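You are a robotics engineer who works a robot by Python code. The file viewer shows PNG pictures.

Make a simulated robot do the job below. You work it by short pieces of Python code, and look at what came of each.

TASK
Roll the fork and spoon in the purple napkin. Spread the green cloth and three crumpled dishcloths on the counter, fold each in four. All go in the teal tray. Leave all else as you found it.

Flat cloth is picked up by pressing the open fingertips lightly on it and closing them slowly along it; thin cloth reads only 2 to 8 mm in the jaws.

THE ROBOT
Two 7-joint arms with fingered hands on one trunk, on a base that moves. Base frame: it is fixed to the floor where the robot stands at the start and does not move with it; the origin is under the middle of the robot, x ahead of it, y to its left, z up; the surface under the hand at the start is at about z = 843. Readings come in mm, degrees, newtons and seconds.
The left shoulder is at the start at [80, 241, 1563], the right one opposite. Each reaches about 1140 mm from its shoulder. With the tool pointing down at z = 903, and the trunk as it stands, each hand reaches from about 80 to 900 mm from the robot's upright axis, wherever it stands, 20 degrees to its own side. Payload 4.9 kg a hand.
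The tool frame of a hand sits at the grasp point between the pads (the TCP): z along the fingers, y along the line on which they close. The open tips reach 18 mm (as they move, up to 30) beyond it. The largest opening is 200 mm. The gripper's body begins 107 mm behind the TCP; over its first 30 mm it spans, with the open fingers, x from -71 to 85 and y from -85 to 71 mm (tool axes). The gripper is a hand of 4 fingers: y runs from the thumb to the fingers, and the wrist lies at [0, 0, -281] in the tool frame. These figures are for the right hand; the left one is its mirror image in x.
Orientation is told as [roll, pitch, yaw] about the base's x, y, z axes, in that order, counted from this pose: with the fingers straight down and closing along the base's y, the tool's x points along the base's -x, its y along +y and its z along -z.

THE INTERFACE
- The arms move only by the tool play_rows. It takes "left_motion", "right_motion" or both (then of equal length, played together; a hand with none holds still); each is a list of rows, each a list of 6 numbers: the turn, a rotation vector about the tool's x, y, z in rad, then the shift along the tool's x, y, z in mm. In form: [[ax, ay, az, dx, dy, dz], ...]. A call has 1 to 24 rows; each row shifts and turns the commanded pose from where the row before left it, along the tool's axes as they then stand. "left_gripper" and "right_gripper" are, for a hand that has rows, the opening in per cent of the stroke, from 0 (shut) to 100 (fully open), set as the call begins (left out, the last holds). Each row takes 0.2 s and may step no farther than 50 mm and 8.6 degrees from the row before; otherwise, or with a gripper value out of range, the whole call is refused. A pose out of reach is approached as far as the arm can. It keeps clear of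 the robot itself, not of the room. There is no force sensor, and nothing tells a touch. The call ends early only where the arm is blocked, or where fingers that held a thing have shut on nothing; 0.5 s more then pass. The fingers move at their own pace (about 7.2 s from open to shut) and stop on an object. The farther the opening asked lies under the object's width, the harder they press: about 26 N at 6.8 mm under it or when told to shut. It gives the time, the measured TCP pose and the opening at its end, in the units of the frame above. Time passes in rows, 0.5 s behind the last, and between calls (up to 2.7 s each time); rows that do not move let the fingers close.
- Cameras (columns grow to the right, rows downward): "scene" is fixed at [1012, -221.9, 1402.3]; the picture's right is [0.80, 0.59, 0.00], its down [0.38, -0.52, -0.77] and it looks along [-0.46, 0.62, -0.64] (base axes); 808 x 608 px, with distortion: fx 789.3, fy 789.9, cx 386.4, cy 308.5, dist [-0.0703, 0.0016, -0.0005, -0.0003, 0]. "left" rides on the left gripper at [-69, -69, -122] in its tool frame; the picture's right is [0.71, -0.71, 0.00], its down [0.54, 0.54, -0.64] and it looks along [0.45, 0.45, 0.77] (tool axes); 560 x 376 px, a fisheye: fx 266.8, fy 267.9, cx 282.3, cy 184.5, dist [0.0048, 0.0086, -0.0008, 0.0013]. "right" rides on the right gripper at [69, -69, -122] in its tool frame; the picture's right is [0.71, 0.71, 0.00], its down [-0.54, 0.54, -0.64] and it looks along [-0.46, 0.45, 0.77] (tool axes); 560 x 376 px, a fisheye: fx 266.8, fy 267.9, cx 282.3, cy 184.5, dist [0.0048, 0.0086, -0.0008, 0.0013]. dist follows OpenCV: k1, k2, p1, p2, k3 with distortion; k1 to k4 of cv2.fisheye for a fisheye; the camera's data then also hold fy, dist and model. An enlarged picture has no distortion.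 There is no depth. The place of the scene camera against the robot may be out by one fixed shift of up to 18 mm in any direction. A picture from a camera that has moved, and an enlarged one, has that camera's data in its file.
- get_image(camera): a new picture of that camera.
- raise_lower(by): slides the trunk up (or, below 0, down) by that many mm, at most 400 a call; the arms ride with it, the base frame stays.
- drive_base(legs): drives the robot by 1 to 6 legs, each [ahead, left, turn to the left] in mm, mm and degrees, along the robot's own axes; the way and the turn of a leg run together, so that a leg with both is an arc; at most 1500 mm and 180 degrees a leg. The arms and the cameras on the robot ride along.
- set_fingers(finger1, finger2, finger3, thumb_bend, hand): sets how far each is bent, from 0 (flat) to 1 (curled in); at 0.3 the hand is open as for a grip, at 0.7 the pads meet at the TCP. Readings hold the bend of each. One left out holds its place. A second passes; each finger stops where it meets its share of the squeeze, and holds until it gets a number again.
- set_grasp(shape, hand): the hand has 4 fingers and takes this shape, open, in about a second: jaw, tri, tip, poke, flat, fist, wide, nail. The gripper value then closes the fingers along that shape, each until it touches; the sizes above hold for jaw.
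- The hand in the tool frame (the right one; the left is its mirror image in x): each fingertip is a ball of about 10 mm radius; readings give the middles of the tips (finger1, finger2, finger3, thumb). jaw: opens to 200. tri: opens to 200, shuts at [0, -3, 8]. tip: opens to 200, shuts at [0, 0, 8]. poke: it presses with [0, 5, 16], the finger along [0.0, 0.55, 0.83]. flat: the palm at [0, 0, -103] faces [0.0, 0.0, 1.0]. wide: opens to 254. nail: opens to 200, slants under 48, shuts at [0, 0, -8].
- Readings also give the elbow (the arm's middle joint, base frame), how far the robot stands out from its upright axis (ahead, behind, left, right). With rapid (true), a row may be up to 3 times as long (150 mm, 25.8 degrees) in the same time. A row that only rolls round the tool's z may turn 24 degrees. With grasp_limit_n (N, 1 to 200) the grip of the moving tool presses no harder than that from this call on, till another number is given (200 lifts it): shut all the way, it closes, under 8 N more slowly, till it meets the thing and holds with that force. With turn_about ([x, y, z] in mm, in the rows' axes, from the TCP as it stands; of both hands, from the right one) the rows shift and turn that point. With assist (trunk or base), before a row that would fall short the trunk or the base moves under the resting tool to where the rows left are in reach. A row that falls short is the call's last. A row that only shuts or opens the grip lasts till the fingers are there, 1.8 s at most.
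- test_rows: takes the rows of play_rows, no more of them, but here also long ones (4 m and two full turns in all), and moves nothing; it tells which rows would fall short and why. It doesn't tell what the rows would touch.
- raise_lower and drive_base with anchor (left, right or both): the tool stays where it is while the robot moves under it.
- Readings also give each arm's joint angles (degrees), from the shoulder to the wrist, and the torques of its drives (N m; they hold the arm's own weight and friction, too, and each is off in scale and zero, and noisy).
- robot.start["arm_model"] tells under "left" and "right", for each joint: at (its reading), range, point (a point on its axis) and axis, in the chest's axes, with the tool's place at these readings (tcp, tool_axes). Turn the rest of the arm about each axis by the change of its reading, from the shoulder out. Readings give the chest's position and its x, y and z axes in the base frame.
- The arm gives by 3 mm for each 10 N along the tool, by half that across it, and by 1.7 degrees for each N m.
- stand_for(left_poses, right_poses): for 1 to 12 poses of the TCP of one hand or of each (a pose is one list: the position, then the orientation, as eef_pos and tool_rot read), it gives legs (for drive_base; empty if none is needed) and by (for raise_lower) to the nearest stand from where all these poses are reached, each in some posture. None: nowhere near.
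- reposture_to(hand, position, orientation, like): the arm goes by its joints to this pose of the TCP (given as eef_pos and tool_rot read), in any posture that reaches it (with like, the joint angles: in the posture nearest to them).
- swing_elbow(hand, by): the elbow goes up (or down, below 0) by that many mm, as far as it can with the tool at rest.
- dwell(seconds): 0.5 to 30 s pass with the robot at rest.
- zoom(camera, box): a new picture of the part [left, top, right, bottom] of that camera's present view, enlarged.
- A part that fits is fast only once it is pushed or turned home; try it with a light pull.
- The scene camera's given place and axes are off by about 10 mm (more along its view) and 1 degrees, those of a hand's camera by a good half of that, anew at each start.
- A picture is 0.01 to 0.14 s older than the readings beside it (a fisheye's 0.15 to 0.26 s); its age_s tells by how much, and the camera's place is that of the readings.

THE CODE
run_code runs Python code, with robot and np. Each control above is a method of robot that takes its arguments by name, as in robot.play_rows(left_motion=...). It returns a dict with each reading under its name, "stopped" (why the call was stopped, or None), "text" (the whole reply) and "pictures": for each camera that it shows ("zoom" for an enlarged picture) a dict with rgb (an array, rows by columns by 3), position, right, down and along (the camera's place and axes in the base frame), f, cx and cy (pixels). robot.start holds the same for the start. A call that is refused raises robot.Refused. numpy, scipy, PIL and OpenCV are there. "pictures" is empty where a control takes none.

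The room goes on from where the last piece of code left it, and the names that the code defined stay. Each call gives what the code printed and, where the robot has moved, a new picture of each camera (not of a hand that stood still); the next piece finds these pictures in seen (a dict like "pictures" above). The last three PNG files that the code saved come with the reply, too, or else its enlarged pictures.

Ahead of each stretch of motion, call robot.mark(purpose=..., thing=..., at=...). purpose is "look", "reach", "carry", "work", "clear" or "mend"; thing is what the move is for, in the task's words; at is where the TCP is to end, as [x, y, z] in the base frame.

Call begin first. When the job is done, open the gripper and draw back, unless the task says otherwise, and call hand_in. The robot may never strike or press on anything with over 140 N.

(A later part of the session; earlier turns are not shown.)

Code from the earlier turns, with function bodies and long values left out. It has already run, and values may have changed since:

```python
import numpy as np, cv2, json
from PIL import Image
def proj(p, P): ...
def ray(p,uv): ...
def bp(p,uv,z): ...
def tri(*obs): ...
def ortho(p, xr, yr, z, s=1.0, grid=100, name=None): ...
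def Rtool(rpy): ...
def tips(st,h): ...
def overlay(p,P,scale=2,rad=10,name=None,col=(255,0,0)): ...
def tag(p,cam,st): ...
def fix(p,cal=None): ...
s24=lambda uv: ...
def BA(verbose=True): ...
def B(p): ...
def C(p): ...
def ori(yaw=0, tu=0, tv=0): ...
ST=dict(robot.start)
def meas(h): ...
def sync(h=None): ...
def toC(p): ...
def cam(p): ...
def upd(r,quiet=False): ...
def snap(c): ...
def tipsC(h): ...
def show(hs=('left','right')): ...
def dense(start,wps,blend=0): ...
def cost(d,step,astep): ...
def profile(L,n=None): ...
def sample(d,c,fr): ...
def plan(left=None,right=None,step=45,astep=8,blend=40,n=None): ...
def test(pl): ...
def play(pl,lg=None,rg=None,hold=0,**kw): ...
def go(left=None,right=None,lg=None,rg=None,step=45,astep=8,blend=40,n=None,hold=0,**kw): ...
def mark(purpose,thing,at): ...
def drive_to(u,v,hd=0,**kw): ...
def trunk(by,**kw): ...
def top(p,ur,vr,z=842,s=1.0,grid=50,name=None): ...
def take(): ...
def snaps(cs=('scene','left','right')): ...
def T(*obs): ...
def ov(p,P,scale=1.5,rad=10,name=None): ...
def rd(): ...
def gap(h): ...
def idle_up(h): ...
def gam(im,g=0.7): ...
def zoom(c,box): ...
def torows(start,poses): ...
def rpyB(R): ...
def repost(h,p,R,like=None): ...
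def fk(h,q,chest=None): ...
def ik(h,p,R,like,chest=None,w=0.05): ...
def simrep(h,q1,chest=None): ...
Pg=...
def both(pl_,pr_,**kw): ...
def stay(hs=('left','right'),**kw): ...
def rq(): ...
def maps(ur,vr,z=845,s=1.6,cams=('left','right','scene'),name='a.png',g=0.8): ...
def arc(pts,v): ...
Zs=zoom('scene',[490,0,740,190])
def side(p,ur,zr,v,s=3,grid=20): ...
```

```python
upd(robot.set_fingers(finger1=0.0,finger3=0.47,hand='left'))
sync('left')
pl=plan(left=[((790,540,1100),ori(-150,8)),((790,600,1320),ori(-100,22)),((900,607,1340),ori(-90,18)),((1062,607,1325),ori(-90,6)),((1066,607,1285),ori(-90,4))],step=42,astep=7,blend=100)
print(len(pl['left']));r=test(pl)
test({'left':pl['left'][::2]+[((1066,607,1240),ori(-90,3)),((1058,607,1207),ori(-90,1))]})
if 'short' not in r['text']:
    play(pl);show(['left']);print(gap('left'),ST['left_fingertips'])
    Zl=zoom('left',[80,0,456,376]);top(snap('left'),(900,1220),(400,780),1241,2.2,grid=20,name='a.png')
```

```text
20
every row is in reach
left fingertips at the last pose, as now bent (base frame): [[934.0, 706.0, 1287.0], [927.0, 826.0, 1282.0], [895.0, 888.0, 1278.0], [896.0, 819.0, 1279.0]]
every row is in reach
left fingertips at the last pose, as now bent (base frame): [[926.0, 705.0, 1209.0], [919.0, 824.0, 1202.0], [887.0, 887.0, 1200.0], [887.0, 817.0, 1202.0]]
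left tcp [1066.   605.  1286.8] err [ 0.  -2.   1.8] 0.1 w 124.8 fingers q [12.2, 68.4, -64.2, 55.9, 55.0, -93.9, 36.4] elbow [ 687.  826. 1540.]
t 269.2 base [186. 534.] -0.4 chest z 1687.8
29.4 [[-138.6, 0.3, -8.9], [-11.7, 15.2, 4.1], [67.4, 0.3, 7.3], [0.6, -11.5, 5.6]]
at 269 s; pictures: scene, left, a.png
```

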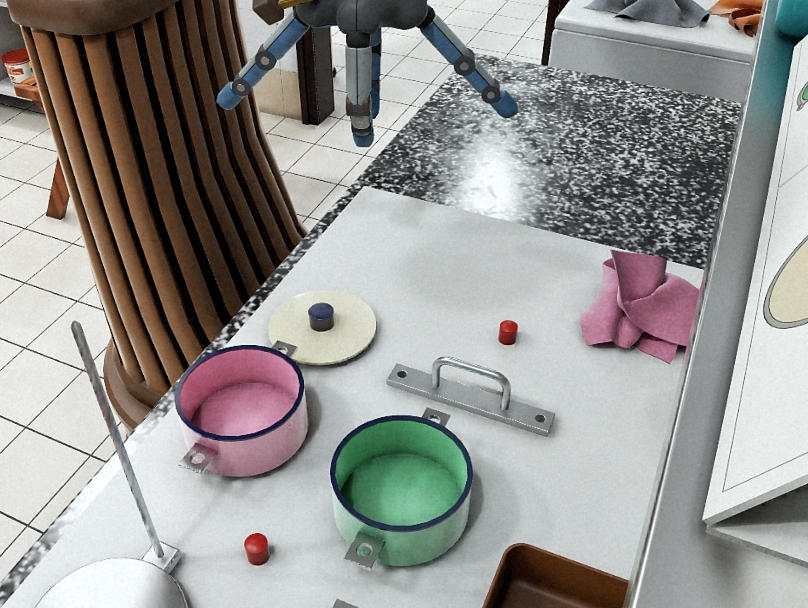

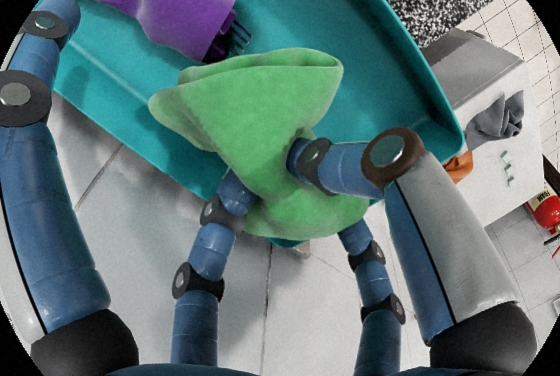

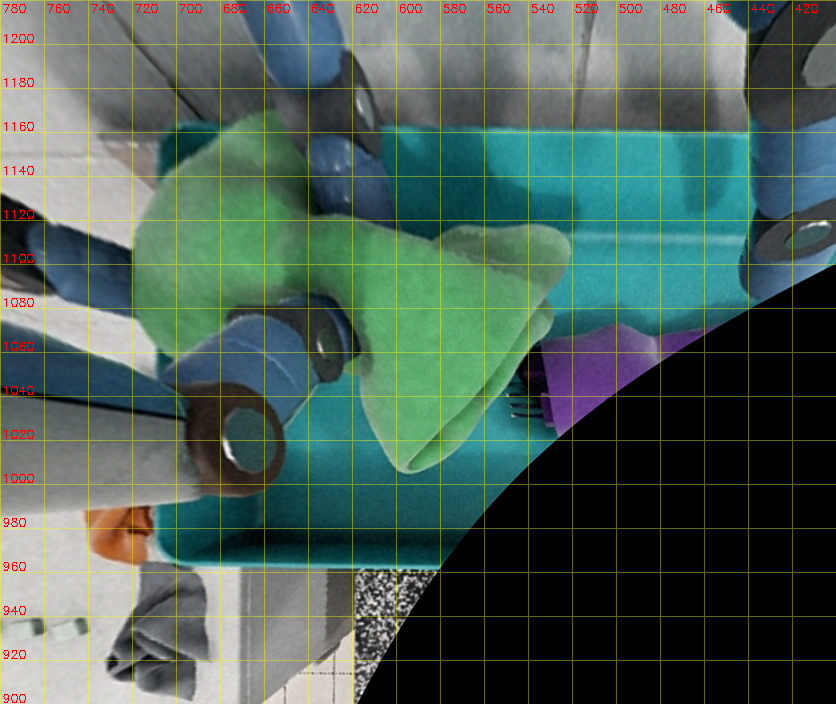

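```python
p=snap('left')
Image.fromarray(np.hstack([top(Zl,(970,1160),(510,710),z,3,grid=20) for z in(1295,1250)])).save('a.png')
```

```text
at 270 s; pictures: a.png
```

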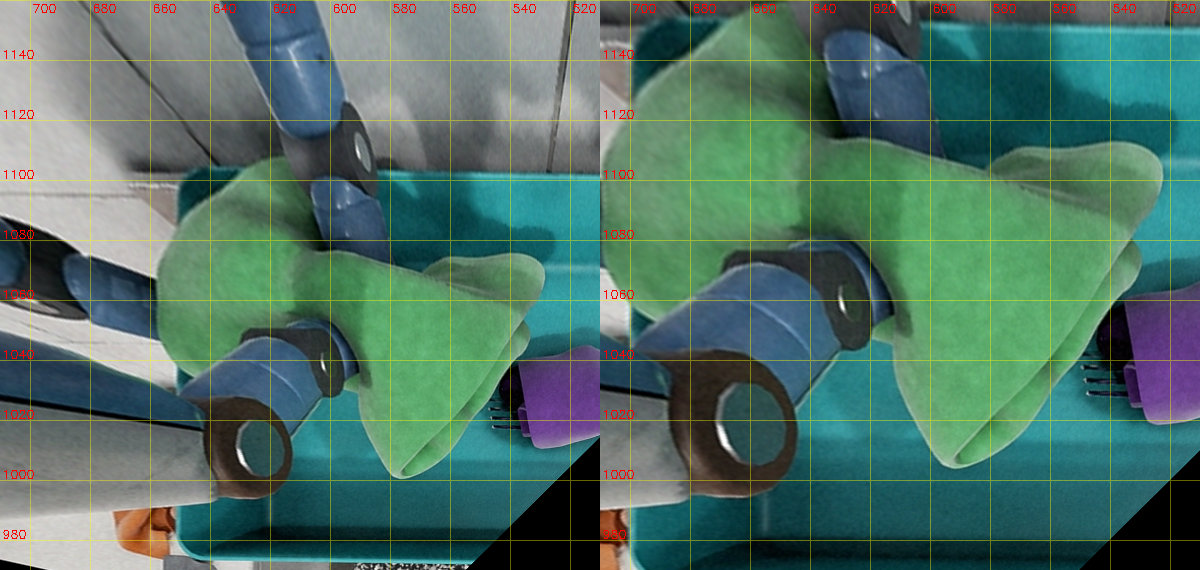

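```python
pl=plan(left=[((1072,614,1250),ori(-67,3)),((1066,614,1228),ori(-67,2)),((1058,614,1210),ori(-67,1))],step=8,astep=5,blend=10);r=test(pl)
play(pl);show(['left']);print(gap('left'),ST['left_fingertips'])
Zl=zoom('left',[80,0,456,376])
```

```text
every row is in reach
left fingertips at the last pose, as now bent (base frame): [[979.0, 714.0, 1221.0], [919.0, 826.0, 1208.0], [861.0, 883.0, 1203.0], [890.0, 820.0, 1206.0]]
left tcp [1058.2  612.6 1211. ] err [ 0.2 -1.4  1. ] 0.4 w 124.8 fingers q [9.4, 63.6, -60.8, 48.6, 50.6, -90.7, 54.5] elbow [ 676.  804. 1507.]
t 273.0 base [186. 534.] -0.5 chest z 1687.8
29.3 [[-138.6, 0.3, -8.9], [-15.6, 12.9, 4.1], [67.4, 0.3, 7.3], [0.6, -11.5, 5.6]]
at 273 s; pictures: scene, left, 344_zoom.png
```

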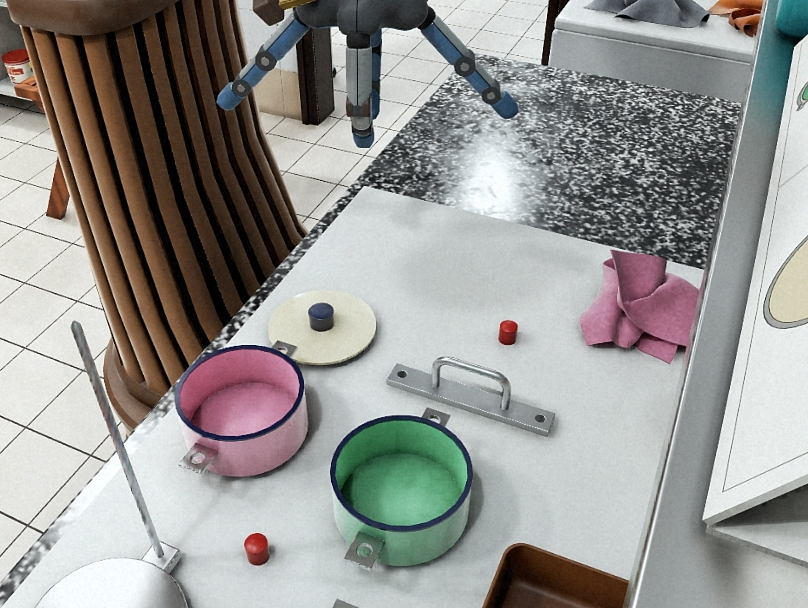

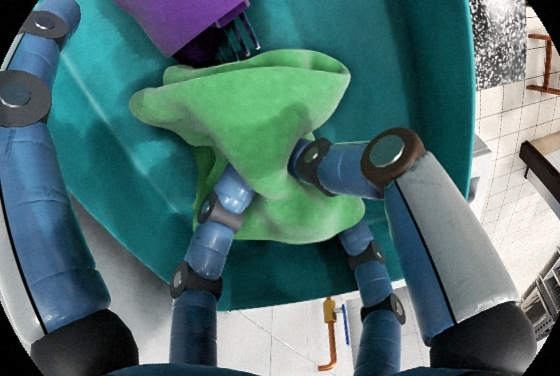

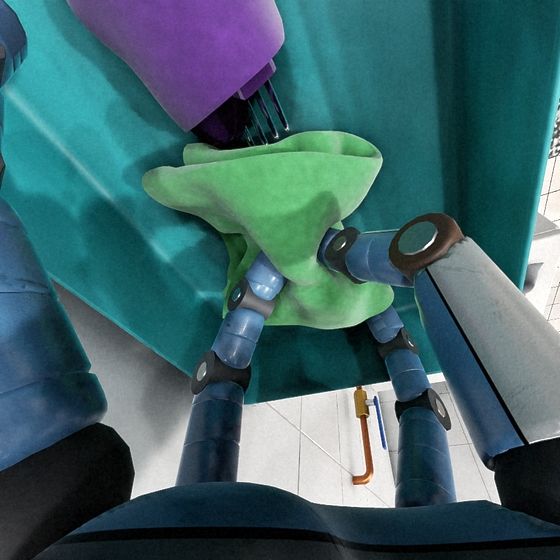

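```python
mark('clear','green cloth',(1050,612,1300))
upd(robot.set_fingers(finger2=0.56,thumb_bend=0.56,hand='left'));print(ST['left_fingertips'])
stay(['left'],n=3);print(ST['left_fingertips']);show(['left'])
go(left=[((1058,612,1250),None),((1045,610,1300),ori(-75,8))],step=16)
Zl=zoom('left',[120,0,440,320]);top(Zl,(940,1180),(480,740),1195,3,grid=20,name='a.png');Image.fromarray(Zl['rgb']).save('b.png')
```

```text
[[-138.6, 0.3, -8.9], [-0.4, 39.1, 6.7], [67.4, 0.3, 7.3], [-0.4, -44.7, 8.5]]
[[-138.6, 0.3, -8.9], [-0.2, 44.5, 7.6], [67.4, 0.3, 7.3], [-0.4, -44.7, 8.5]]
left tcp [1058.1  612.7 1211.1] err [ 0.1 -1.3  1.1] 0.4 w 131.5 fingers q [9.3, 63.6, -60.8, 48.5, 50.6, -90.7, 54.5] elbow [ 677.  804. 1508.]
t 275.3 base [186. 534.] -0.5 chest z 1687.8
at 277 s; pictures: scene, left, a.png, b.png
```

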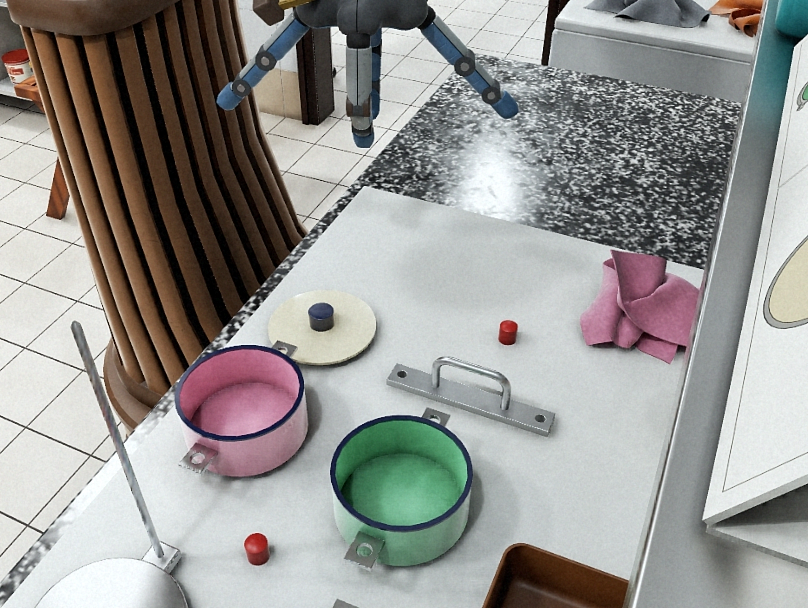

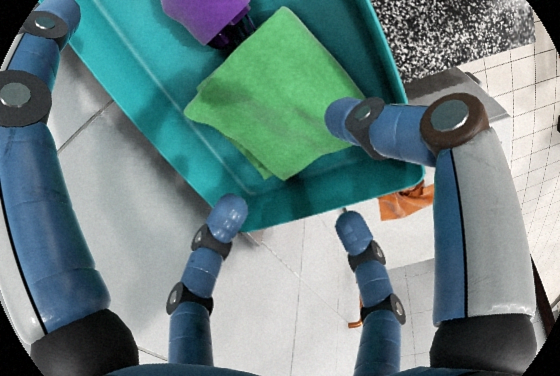

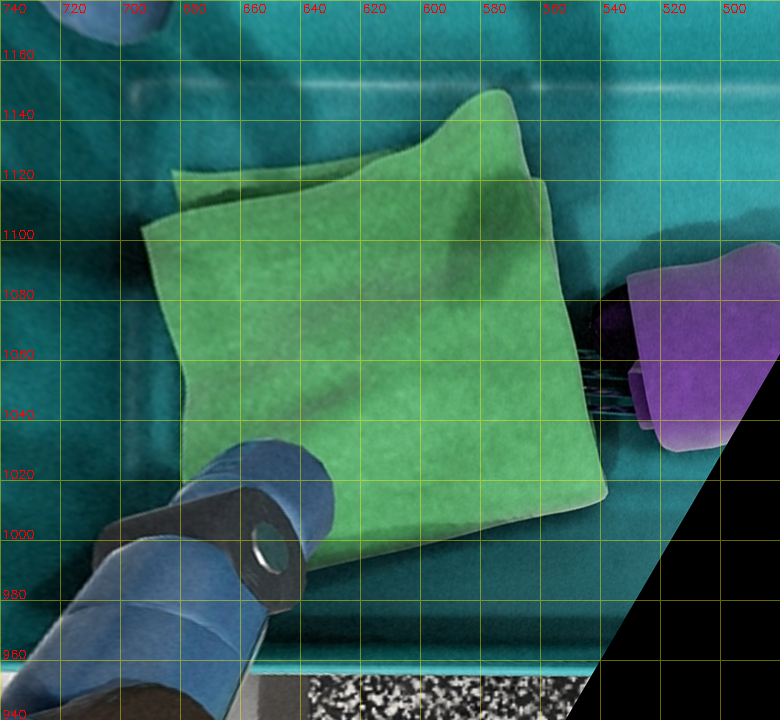

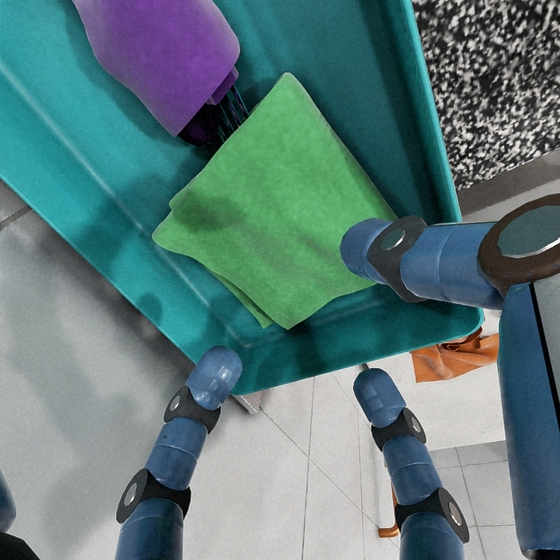

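```python
Pgreen=Zl
Zs=zoom('scene',[560,230,730,380]);Zr=zoom('right',[20,110,140,240])
Image.fromarray(gam(Zs['rgb'],0.9)).save('a.png');Image.fromarray(gam(Zr['rgb'],0.7)).save('b.png')
top(Zs,(820,1000),(140,400),850,3,grid=20,name='c.png');
```

```text
at 277 s; pictures: a.png, b.png, c.png
```

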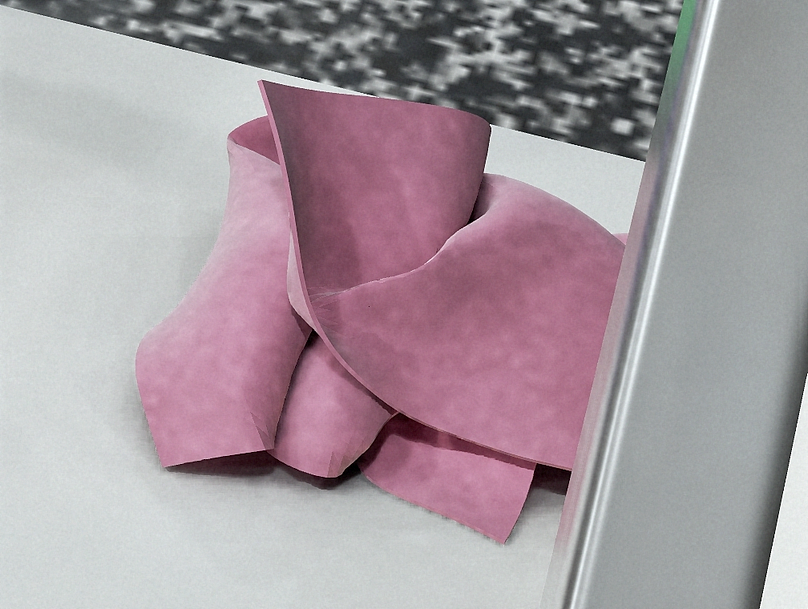

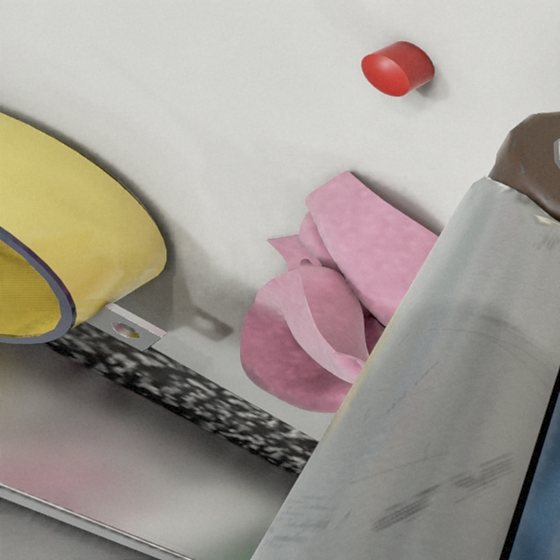

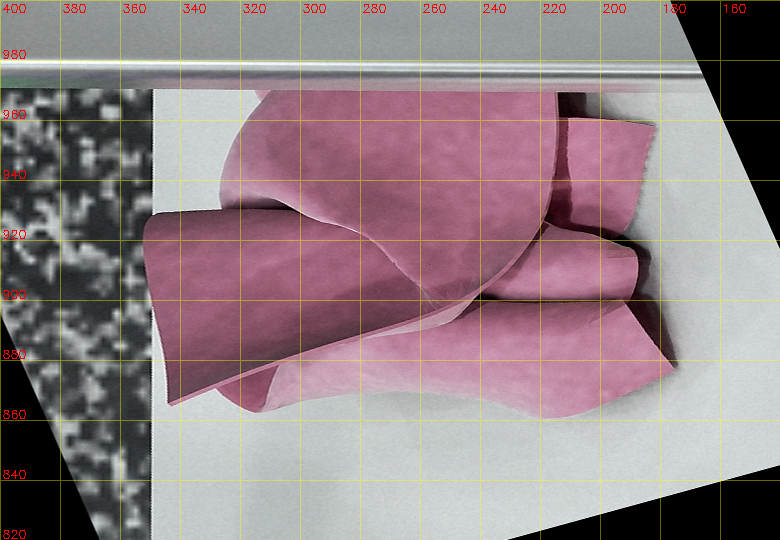

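```python
Zp0=Zs
print(T((Zs,(260,80)),(Pg['right'],(252,311))))
sync()
mark('reach','pink dishcloth',(880,275,905))
pl=plan(left=[((1000,620,1315),ori(-85,12)),((810,680,1305),ori(-110,20)),((720,780,1100),ori(-160,5))],right=[((830,275,975),ori(-5))],step=42,blend=100)
r=test(pl);play(pl,lg=17,rg=20);show()
Zr=zoom('right',[150,90,350,290]);Zs=zoom('scene',[560,230,730,380])
```

```text
(array([873.6, 236.4, 926.1]), array([0.4, 0.4]))
every row is in reach
left fingertips at the last pose, as now bent (base frame): [[418.0, 843.0, 1096.0], [560.0, 880.0, 1092.0], [593.0, 954.0, 1097.0], [511.0, 956.0, 1089.0]]
right fingertips at the last pose, as now bent (base frame): [[606.0, 431.0, 988.0], [747.0, 479.0, 967.0], [896.0, 468.0, 988.0], [755.0, 420.0, 967.0]]
left tcp [ 720.8  780.1 1098.4] err [ 0.8  0.1 -1.6] 0.2 w 33.0 tip q [67.4, 60.1, -115.1, 116.4, 47.7, -81.0, -11.5] elbow [ 448. 1108. 1450.]
right tcp [830.1 276.5 975.3] err [0.1 1.5 0.3] 0.1 w 40.0 tip q [52.2, 49.2, -102.1, 81.5, 49.7, -75.1, -45.9] elbow [ 500.   53. 1389.]
t 281.2 base [186. 534.] -0.5 chest z 1688.0
at 281 s; pictures: scene, right, left, 355_zoom.png, 356_zoom.png
```

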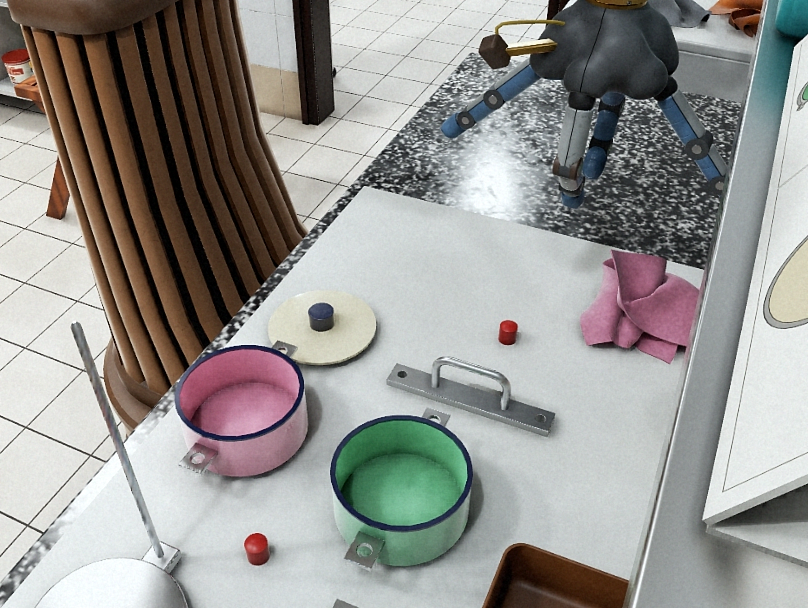

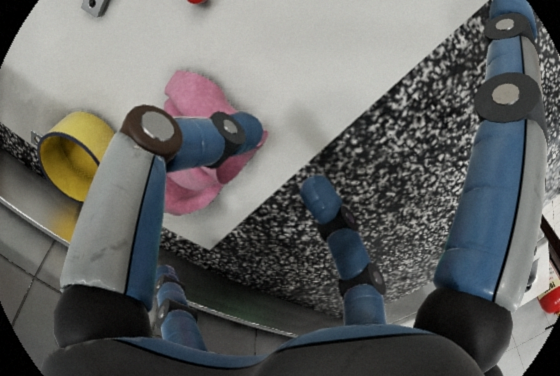

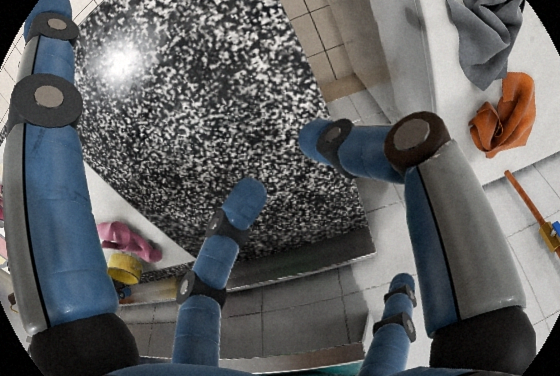

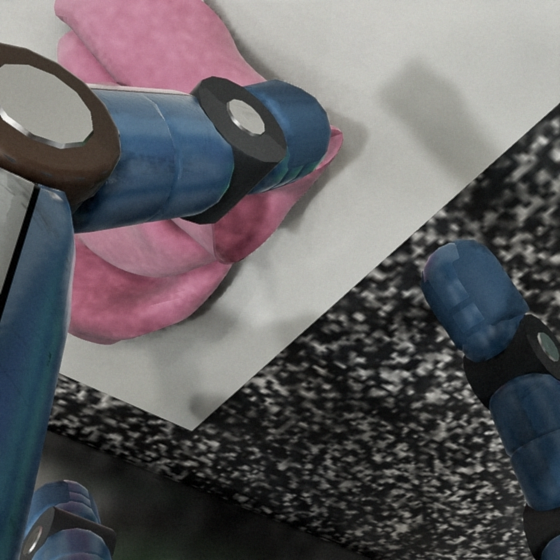

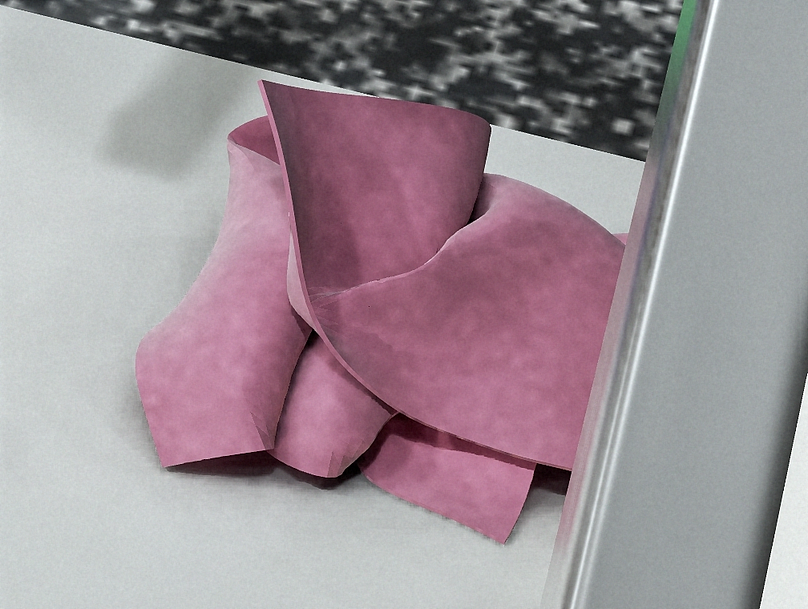

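```python
Zl=zoom('left',[85,205,175,295])
print(T((Zs,(490,125)),(Zr,(232,262))))
c=cam(Pg['right']);big=cv2.resize(Pg['right']['rgb'][220:340,220:360],None,fx=6,fy=6,interpolation=cv2.INTER_CUBIC);Image.fromarray(gam(big,0.7)).save('a.png')
Image.fromarray(gam(Zl['rgb'],0.7)).save('b.png')
for X in[(873.6,236.4,926.1)]: print(proj(cam(Zl),X),proj(cam(Zr),X))
```

```text
(array([928.4, 282.2, 896.6]), array([0.3, 0.3]))
[[130.82975404 256.93356067]] [[181.20446178 147.33367442]]
at 281 s; pictures: a.png, b.png
```

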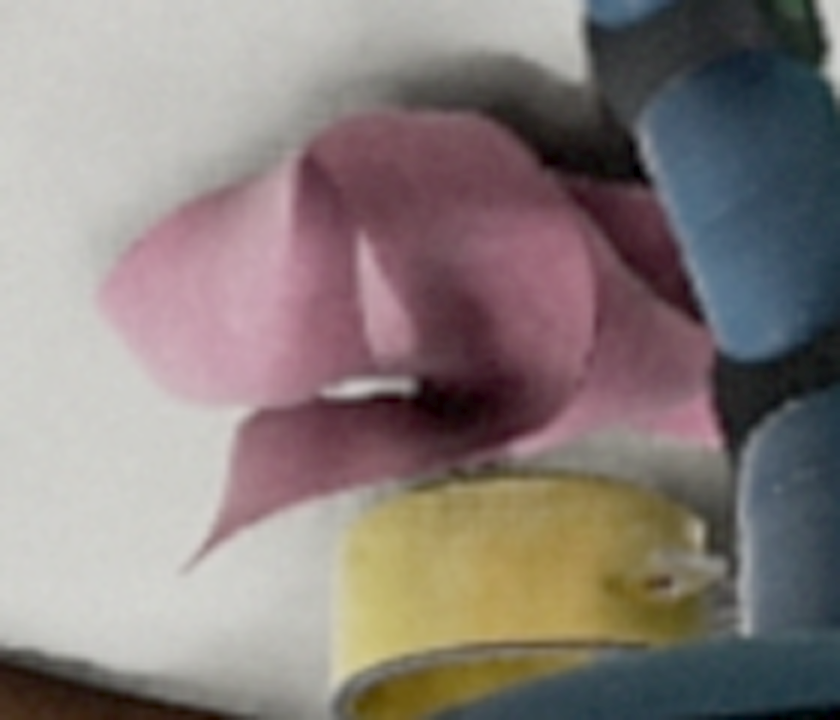

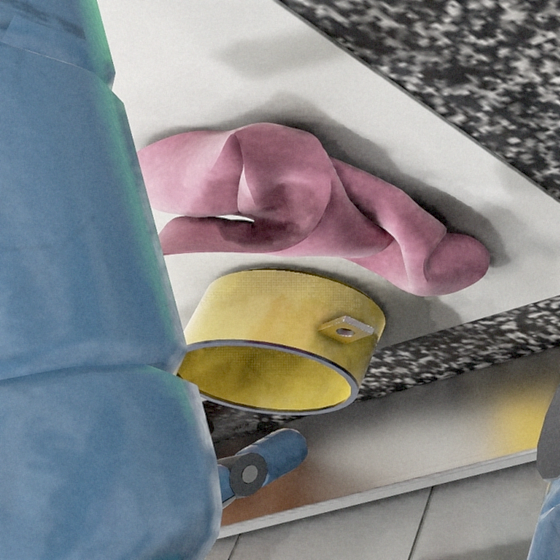

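```python
pl=plan(right=[((880,243,960),ori(50,5)),((890,240,945),ori(50,5)),((890,240,916),ori(50,5))],step=16,astep=7,blend=16);r=test(pl);play(pl)
Zs0=zoom('scene',[540,200,740,370])
stay(['right'],rg=0);rq()
mark('carry','pink dishcloth',(720,480,1260))
go(right=[((870,255,960),None)],step=14);rq()
Zs=zoom('scene',[540,170,740,370]);Zr=zoom('right',[150,60,390,300])
```

```text
every row is in reach
right fingertips at the last pose, as now bent (base frame): [[749.0, 299.0, 920.0], [791.0, 443.0, 906.0], [883.0, 558.0, 938.0], [844.0, 415.0, 910.0]]
left [ 721.1  779.9 1098.6] err [ 1.1 -0.1 -1.4] gap 53.1 idle 0.0 0.0 | right [890.3 241.6 916.2] err [0.3 1.6 0.2] gap 16.6 idle 0.15 0.16 | 
left [ 721.2  779.9 1098.5] err [ 1.2 -0.1 -1.5] gap 53.1 idle 0.0 0.0 | right [870.  256.  960.1] err [0.  1.  0.1] gap 16.6 idle 0.25 0.26 |
at 288 s; pictures: scene, right, 361_zoom.png, 364_zoom.png, 365_zoom.png
```

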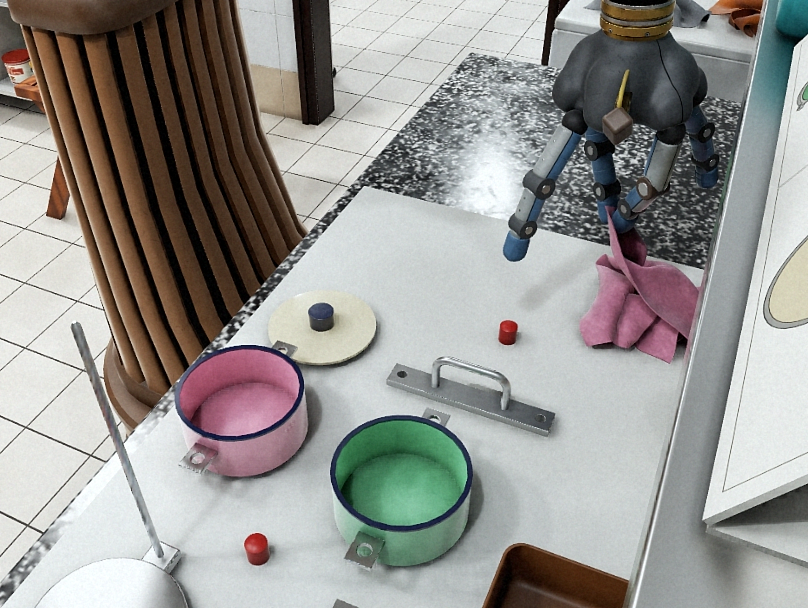

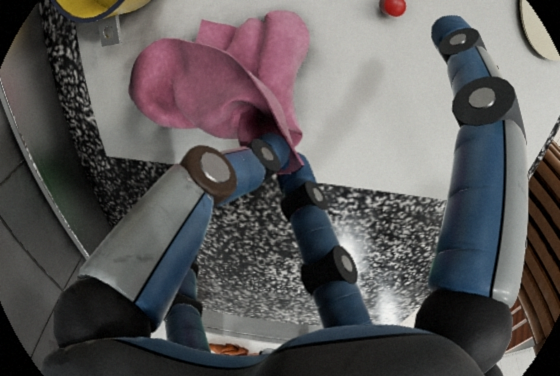

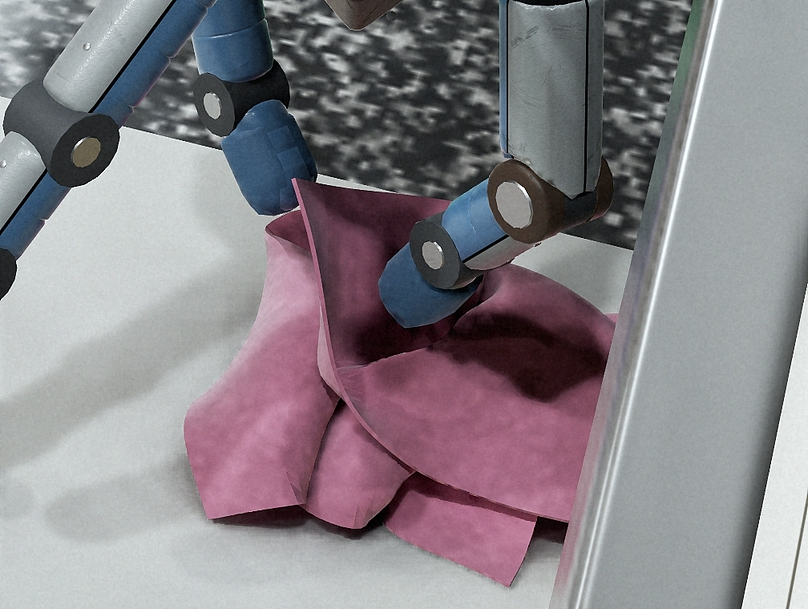

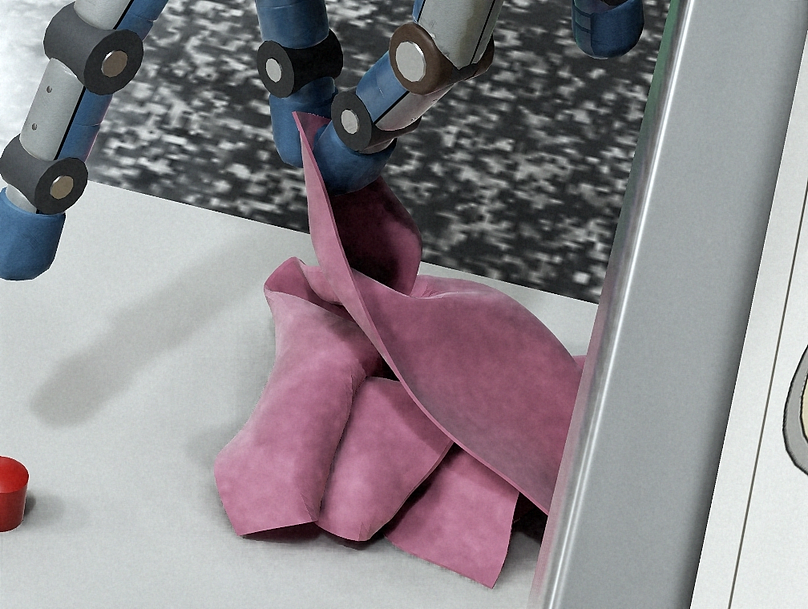

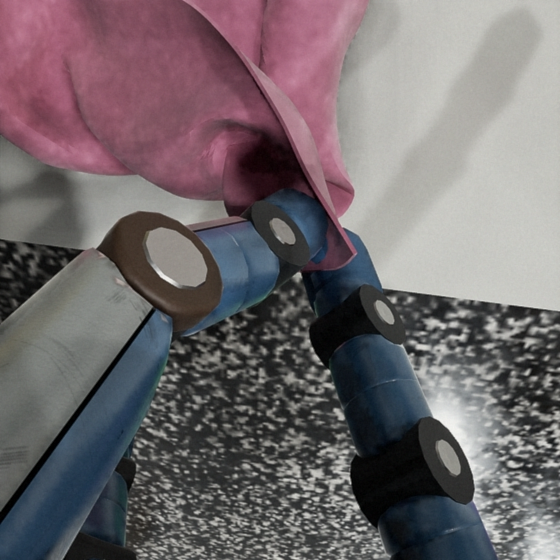

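```python
pl=plan(right=[((810,330,1070),ori(25,8)),((770,450,1235),ori(-30,18))],step=28,blend=80);r=test(pl);play(pl,hold=3);rq();show(['right'])
Zs=zoom('scene',[400,0,720,240]);Zl=zoom('left',[100,170,306,376]);Zr=zoom('right',[170,0,450,280])
```

```text
every row is in reach
right fingertips at the last pose, as now bent (base frame): [[550.0, 643.0, 1199.0], [660.0, 615.0, 1226.0], [762.0, 571.0, 1261.0], [655.0, 599.0, 1225.0]]
left [ 721.1  780.2 1098.5] err [ 1.1  0.2 -1.5] gap 53.1 idle 0.0 0.0 | right [ 769.8  451.3 1236. ] err [-0.2  1.3  1. ] gap 16.6 idle 0.26 0.26 | 
right tcp [ 769.8  451.3 1236. ] err [-0.2  1.3  1. ] 0.2 w 0.0 tip q [46.1, 42.9, -90.0, 124.0, 30.5, -106.3, 2.1] elbow [ 506.  101. 1360.]
t 291.6 base [186. 534.] -0.5 chest z 1688.0
at 292 s; pictures: scene, right, 369_zoom.png, 370_zoom.png, 371_zoom.png
```

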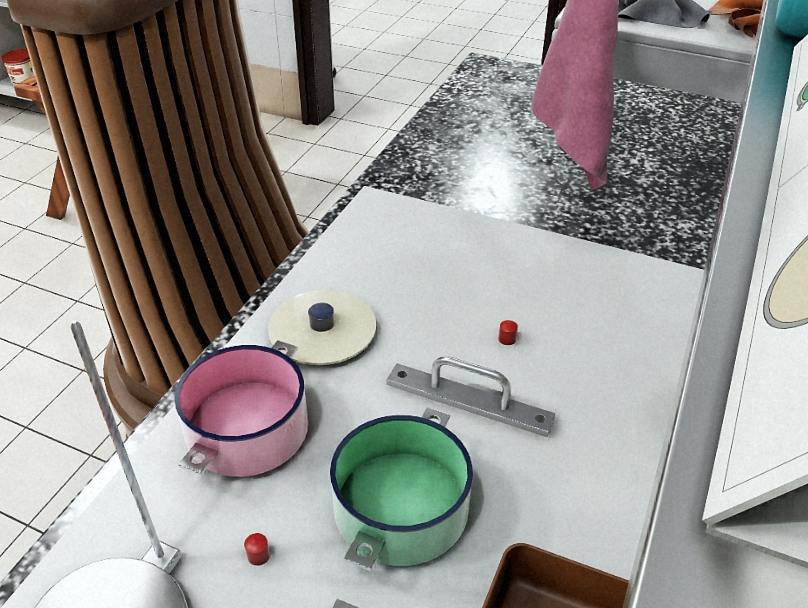

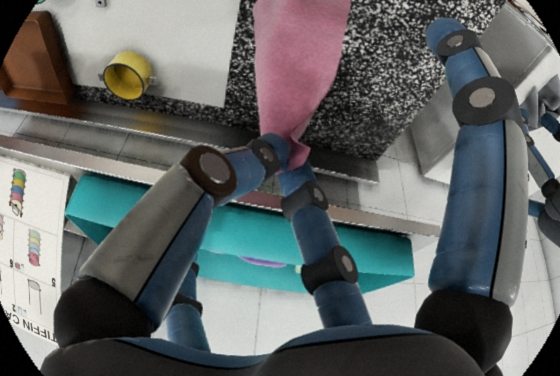

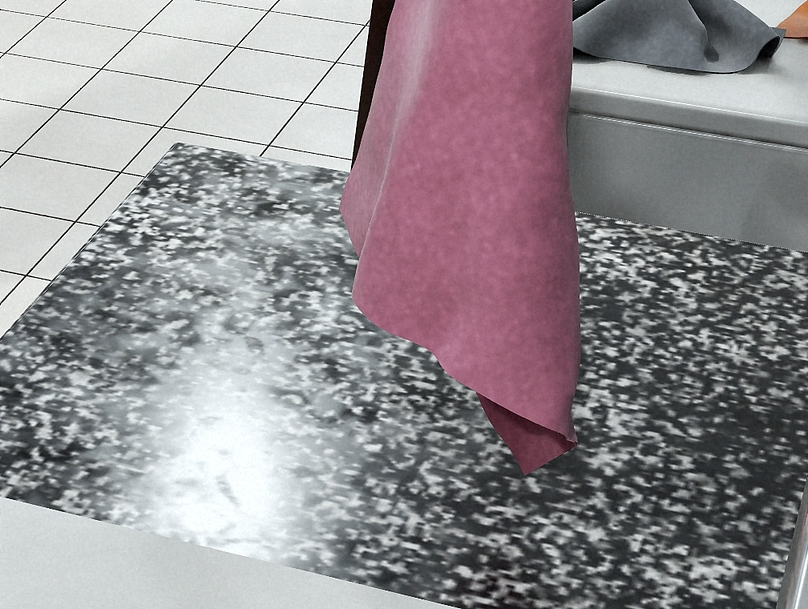

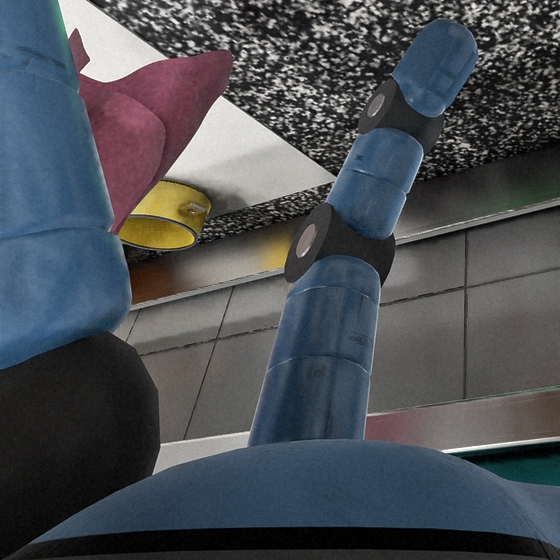

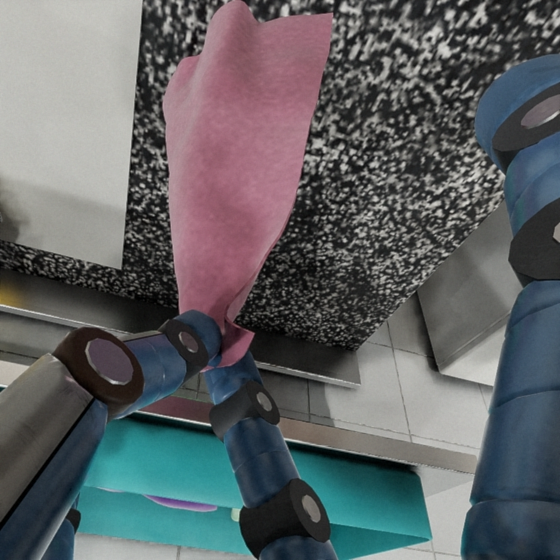

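```python
show()
```

```text
left tcp [ 721.1  780.2 1098.5] err [ 1.1  0.2 -1.5] 0.2 w 33.0 tip q [67.1, 60.5, -115.2, 116.3, 47.9, -80.6, -11.2] elbow [ 450. 1109. 1453.]
right tcp [ 769.8  451.3 1236. ] err [-0.2  1.3  1. ] 0.2 w 0.0 tip q [46.1, 42.9, -90.0, 124.0, 30.5, -106.3, 2.1] elbow [ 506.  101. 1360.]
t 291.6 base [186. 534.] -0.5 chest z 1688.0
at 292 s; pictures: none, as the robot has not moved
```

```python
P=snaps()
Image.fromarray(P['scene']['rgb']).save('a.png')
Image.fromarray(gam(cv2.resize(P['left']['rgb'],None,fx=2,fy=2,interpolation=cv2.INTER_CUBIC),0.8)).save('b.png')
Image.fromarray(gam(cv2.resize(P['right']['rgb'],None,fx=2,fy=2,interpolation=cv2.INTER_CUBIC),0.8)).save('c.png')
print(cam(P['scene']).keys() if isinstance(cam(P['scene']),dict) else cam(P['scene']))
for c in P: print(c,cam(P[c]))
```

```text
dict_keys(['position', 'right', 'down', 'along', 'f', 'cx', 'cy', 'fy', 'dist', 'model', 'age_s', 'rgb', 'cam', 'Rt'])
scene {'position': array([ 925.93312377, -420.75886899, 1393.02011337]), 'right': array([ 0.91355919,  0.40675274, -0.00328742]), 'down': array([ 0.26559564, -0.60251761, -0.7526601 ]), 'along': array([-0.3081241 ,  0.68670618, -0.6584556 ]), 'f': 789.3, 'cx': 386.4, 'cy': 308.5, 'fy': 789.9, 'dist': array([-0.0703,  0.0016, -0.0005, -0.0003,  0.    ]), 'model': 'radial', 'age_s': 0.086, 'rgb': array([[[160, 164, 162],
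        [153, 158, 157],
        [150, 158, 156],
        ...,
        [ 41, 125, 134],
        [ 39, 123, 130],
        [ 46, 128, 132]],

       [[145, 146, 147],
        [147, 150, 151],
        [151, 154, 154],
        ...,
        [ 43, 126, 132],
        [ 41, 124, 132],
        [ 45, 129, 135]],

       [[196, 198, 198],
        [216, 218, 215],
        [194, 198, 195],
        ...,
        [ 45, 128, 135],
        [ 44, 126, 132],
        [ 44, 125, 133]],

       ...,

       [[207, 211, 211],
        [193, 196, 197],
        [167, 169, 174],
        ...,
        [194, 199, 198],
        [199, 203, 201],
        [204, 208, 203]],

       [[214, 215, 217],
        [177, 180, 181],
        [235, 240, 243],
        ...,
        [195, 198, 198],
        [201, 203, 202],
        [202, 205, 202]],

       [[201, 206, 207],
        [230, 232, 235],
        [240, 245, 247],
        ...,
        [196, 200, 195],
        [198, 202, 199],
        [195, 198, 195]]], shape=(608, 808, 3), dtype=uint8), 'cam': 'scene', 'Rt': array([[1., 0., 0.],
       [0., 1., 0.],
       [0., 0., 1.]])}
left {'position': array([ 627.81374508,  819.72796668, 1204.47117759]), 'right': array([0.41985805, 0.90686473, 0.03833712]), 'down': array([ 0.63445162, -0.32346156,  0.70210547]), 'along': array([ 0.64900591, -0.2703779 , -0.71113213]), 'f': 266.8, 'cx': 282.3, 'cy': 184.5, 'fy': 267.9, 'dist': array([ 0.0048,  0.0086, -0.0008,  0.0013]), 'model': 'fisheye', 'age_s': 0.236, 'rgb': array([[[0, 0, 0],
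        [0, 0, 0],
        [0, 0, 0],
        ...,
        [0, 0, 0],
        [0, 0, 0],
        [4, 0, 3]],

       [[0, 0, 0],
        [0, 0, 0],
        [0, 0, 0],
        ...,
        [1, 2, 1],
        [5, 3, 4],
        [4, 5, 3]],

       [[0, 1, 2],
        [0, 1, 2],
        [1, 1, 3],
        ...,
        [1, 3, 0],
        [1, 1, 0],
        [0, 0, 0]],

       ...,

       [[0, 1, 2],
        [0, 4, 3],
        [1, 2, 1],
        ...,
        [0, 0, 0],
        [0, 0, 0],
        [0, 0, 0]],

       [[0, 3, 3],
        [1, 3, 2],
        [1, 1, 1],
        ...,
        [1, 1, 0],
        [0, 0, 0],
        [0, 0, 0]],

       [[6, 8, 5],
        [4, 4, 3],
        [7, 6, 7],
        ...,
        [3, 6, 6],
        [5, 4, 6],
        [0, 0, 0]]], shape=(376, 560, 3), dtype=uint8), 'cam': 'left', 'Rt': array([[ 0.84148878,  0.53338931,  0.08597956],
       [ 0.53402502, -0.84529039,  0.0173622 ],
       [ 0.08193851,  0.03130514, -0.99614561]])}
right {'position': array([ 645.10789767,  426.46790067, 1322.4302414 ]), 'right': array([-0.24939287,  0.96511166, -0.08066288]), 'down': array([0.4881759 , 0.19722254, 0.85018256]), 'along': array([ 0.83631811,  0.17259762, -0.52036854]), 'f': 266.8, 'cx': 282.3, 'cy': 184.5, 'fy': 267.9, 'dist': array([ 0.0048,  0.0086, -0.0008,  0.0013]), 'model': 'fisheye', 'age_s': 0.193, 'rgb': array([[[2, 4, 2],
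        [2, 3, 2],
        [4, 6, 4],
        ...,
        [0, 0, 0],
        [0, 0, 0],
        [0, 0, 0]],

       [[3, 5, 4],
        [0, 0, 0],
        [2, 2, 2],
        ...,
        [0, 0, 0],
        [0, 0, 0],
        [1, 1, 1]],

       [[0, 1, 1],
        [0, 0, 0],
        [0, 0, 0],
        ...,
        [0, 0, 0],
        [2, 1, 2],
        [0, 0, 0]],

       ...,

       [[2, 2, 2],
        [0, 0, 0],
        [0, 0, 0],
        ...,
        [0, 1, 0],
        [0, 2, 1],
        [1, 1, 2]],

       [[0, 0, 0],
        [0, 0, 0],
        [0, 0, 0],
        ...,
        [0, 1, 0],
        [0, 1, 0],
        [0, 0, 1]],

       [[0, 0, 0],
        [0, 0, 0],
        [1, 0, 0],
        ...,
        [0, 2, 2],
        [0, 0, 0],
        [0, 0, 0]]], shape=(376, 560, 3), dtype=uint8), 'cam': 'right', 'Rt': array([[-0.91231748,  0.27470487,  0.30366766],
       [ 0.30880243,  0.94857312,  0.06964258],
       [-0.26891982,  0.15730945, -0.95022938]])}
at 295 s; pictures: a.png, b.png, c.png
```

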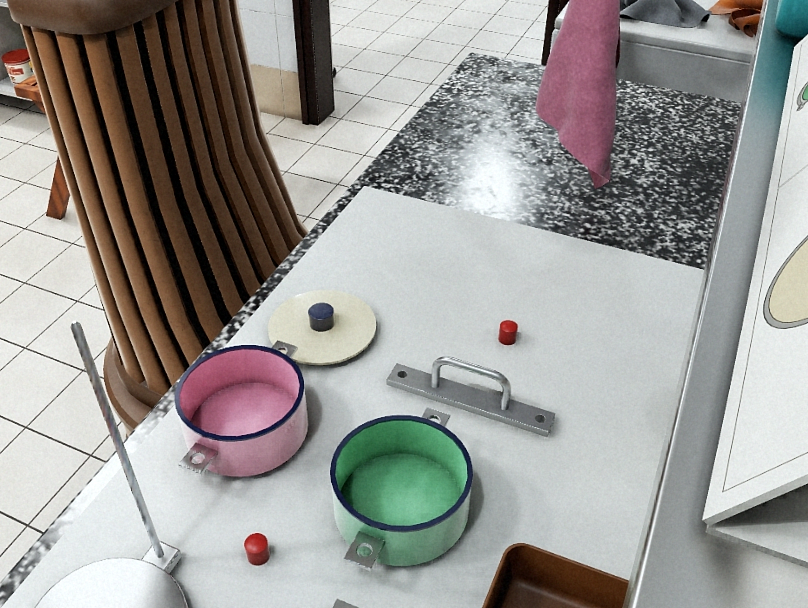

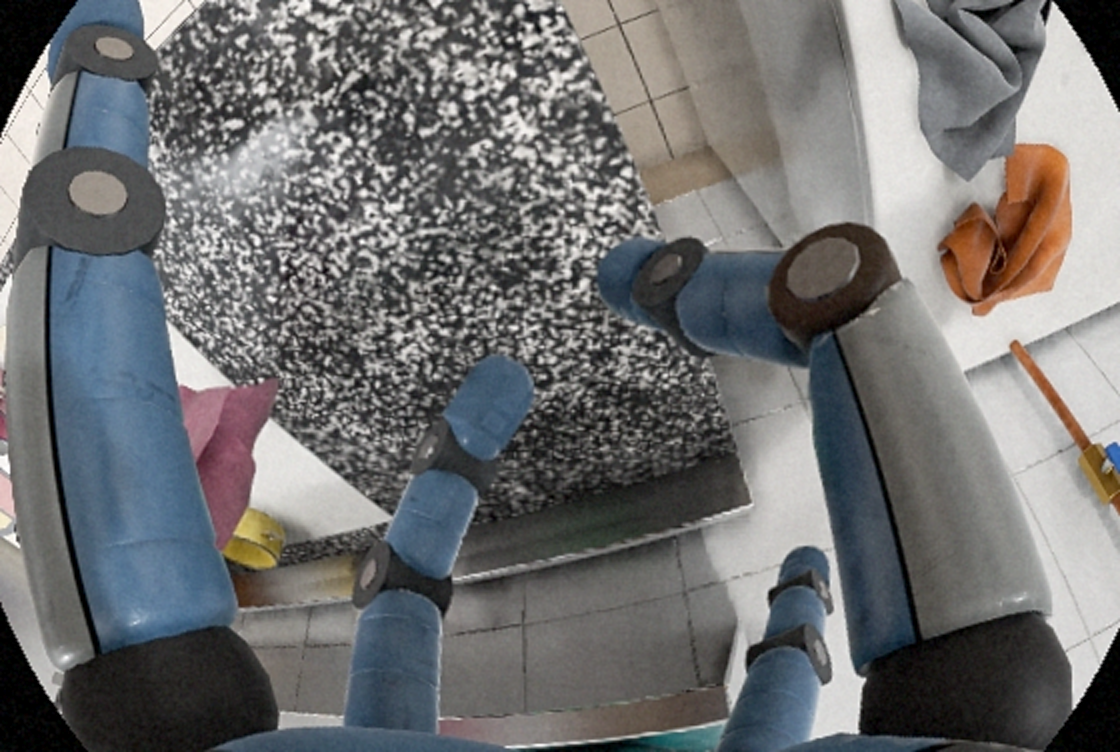

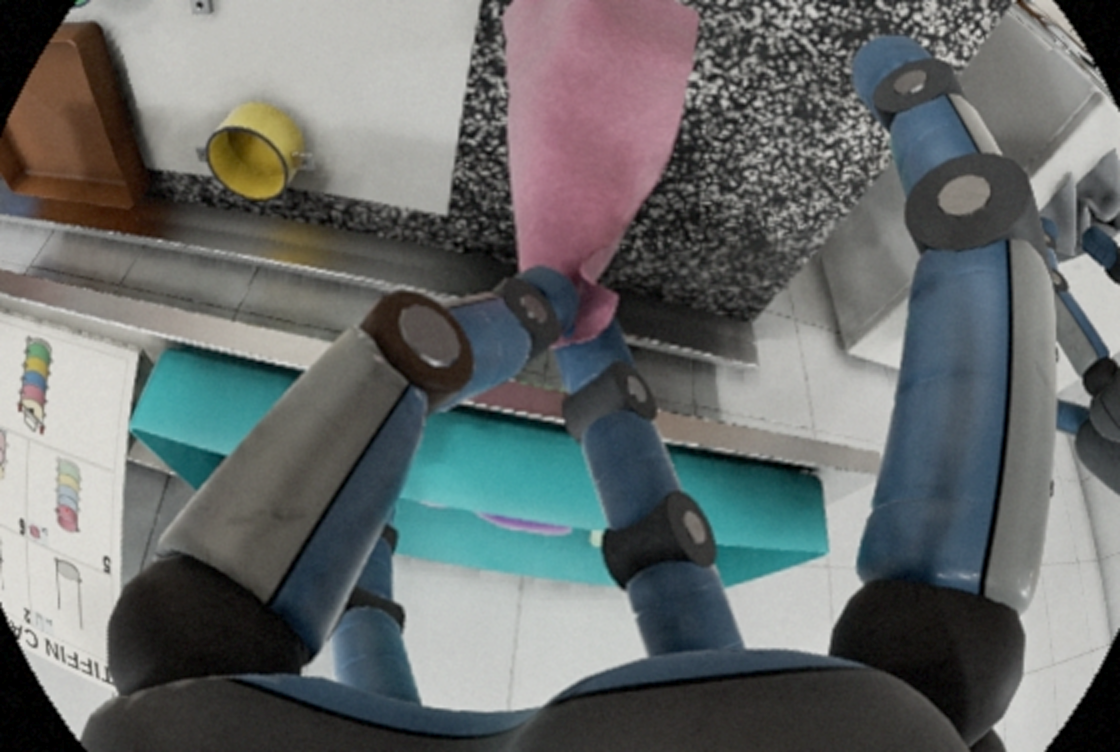

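```python
Zs=zoom('scene',[480,0,720,200]);Zl=zoom('left',[0,130,200,330]);Zr=zoom('right',[220,0,400,190])
for Z,n in((Zs,'a.png'),(Zl,'b.png'),(Zr,'c.png')):
    print(Z['rgb'].shape);Image.fromarray(gam(Z['rgb'],0.8)).save(n)
```

```text
(609, 808, 3)
(560, 560, 3)
(560, 560, 3)
at 297 s; pictures: a.png, b.png, c.png
```

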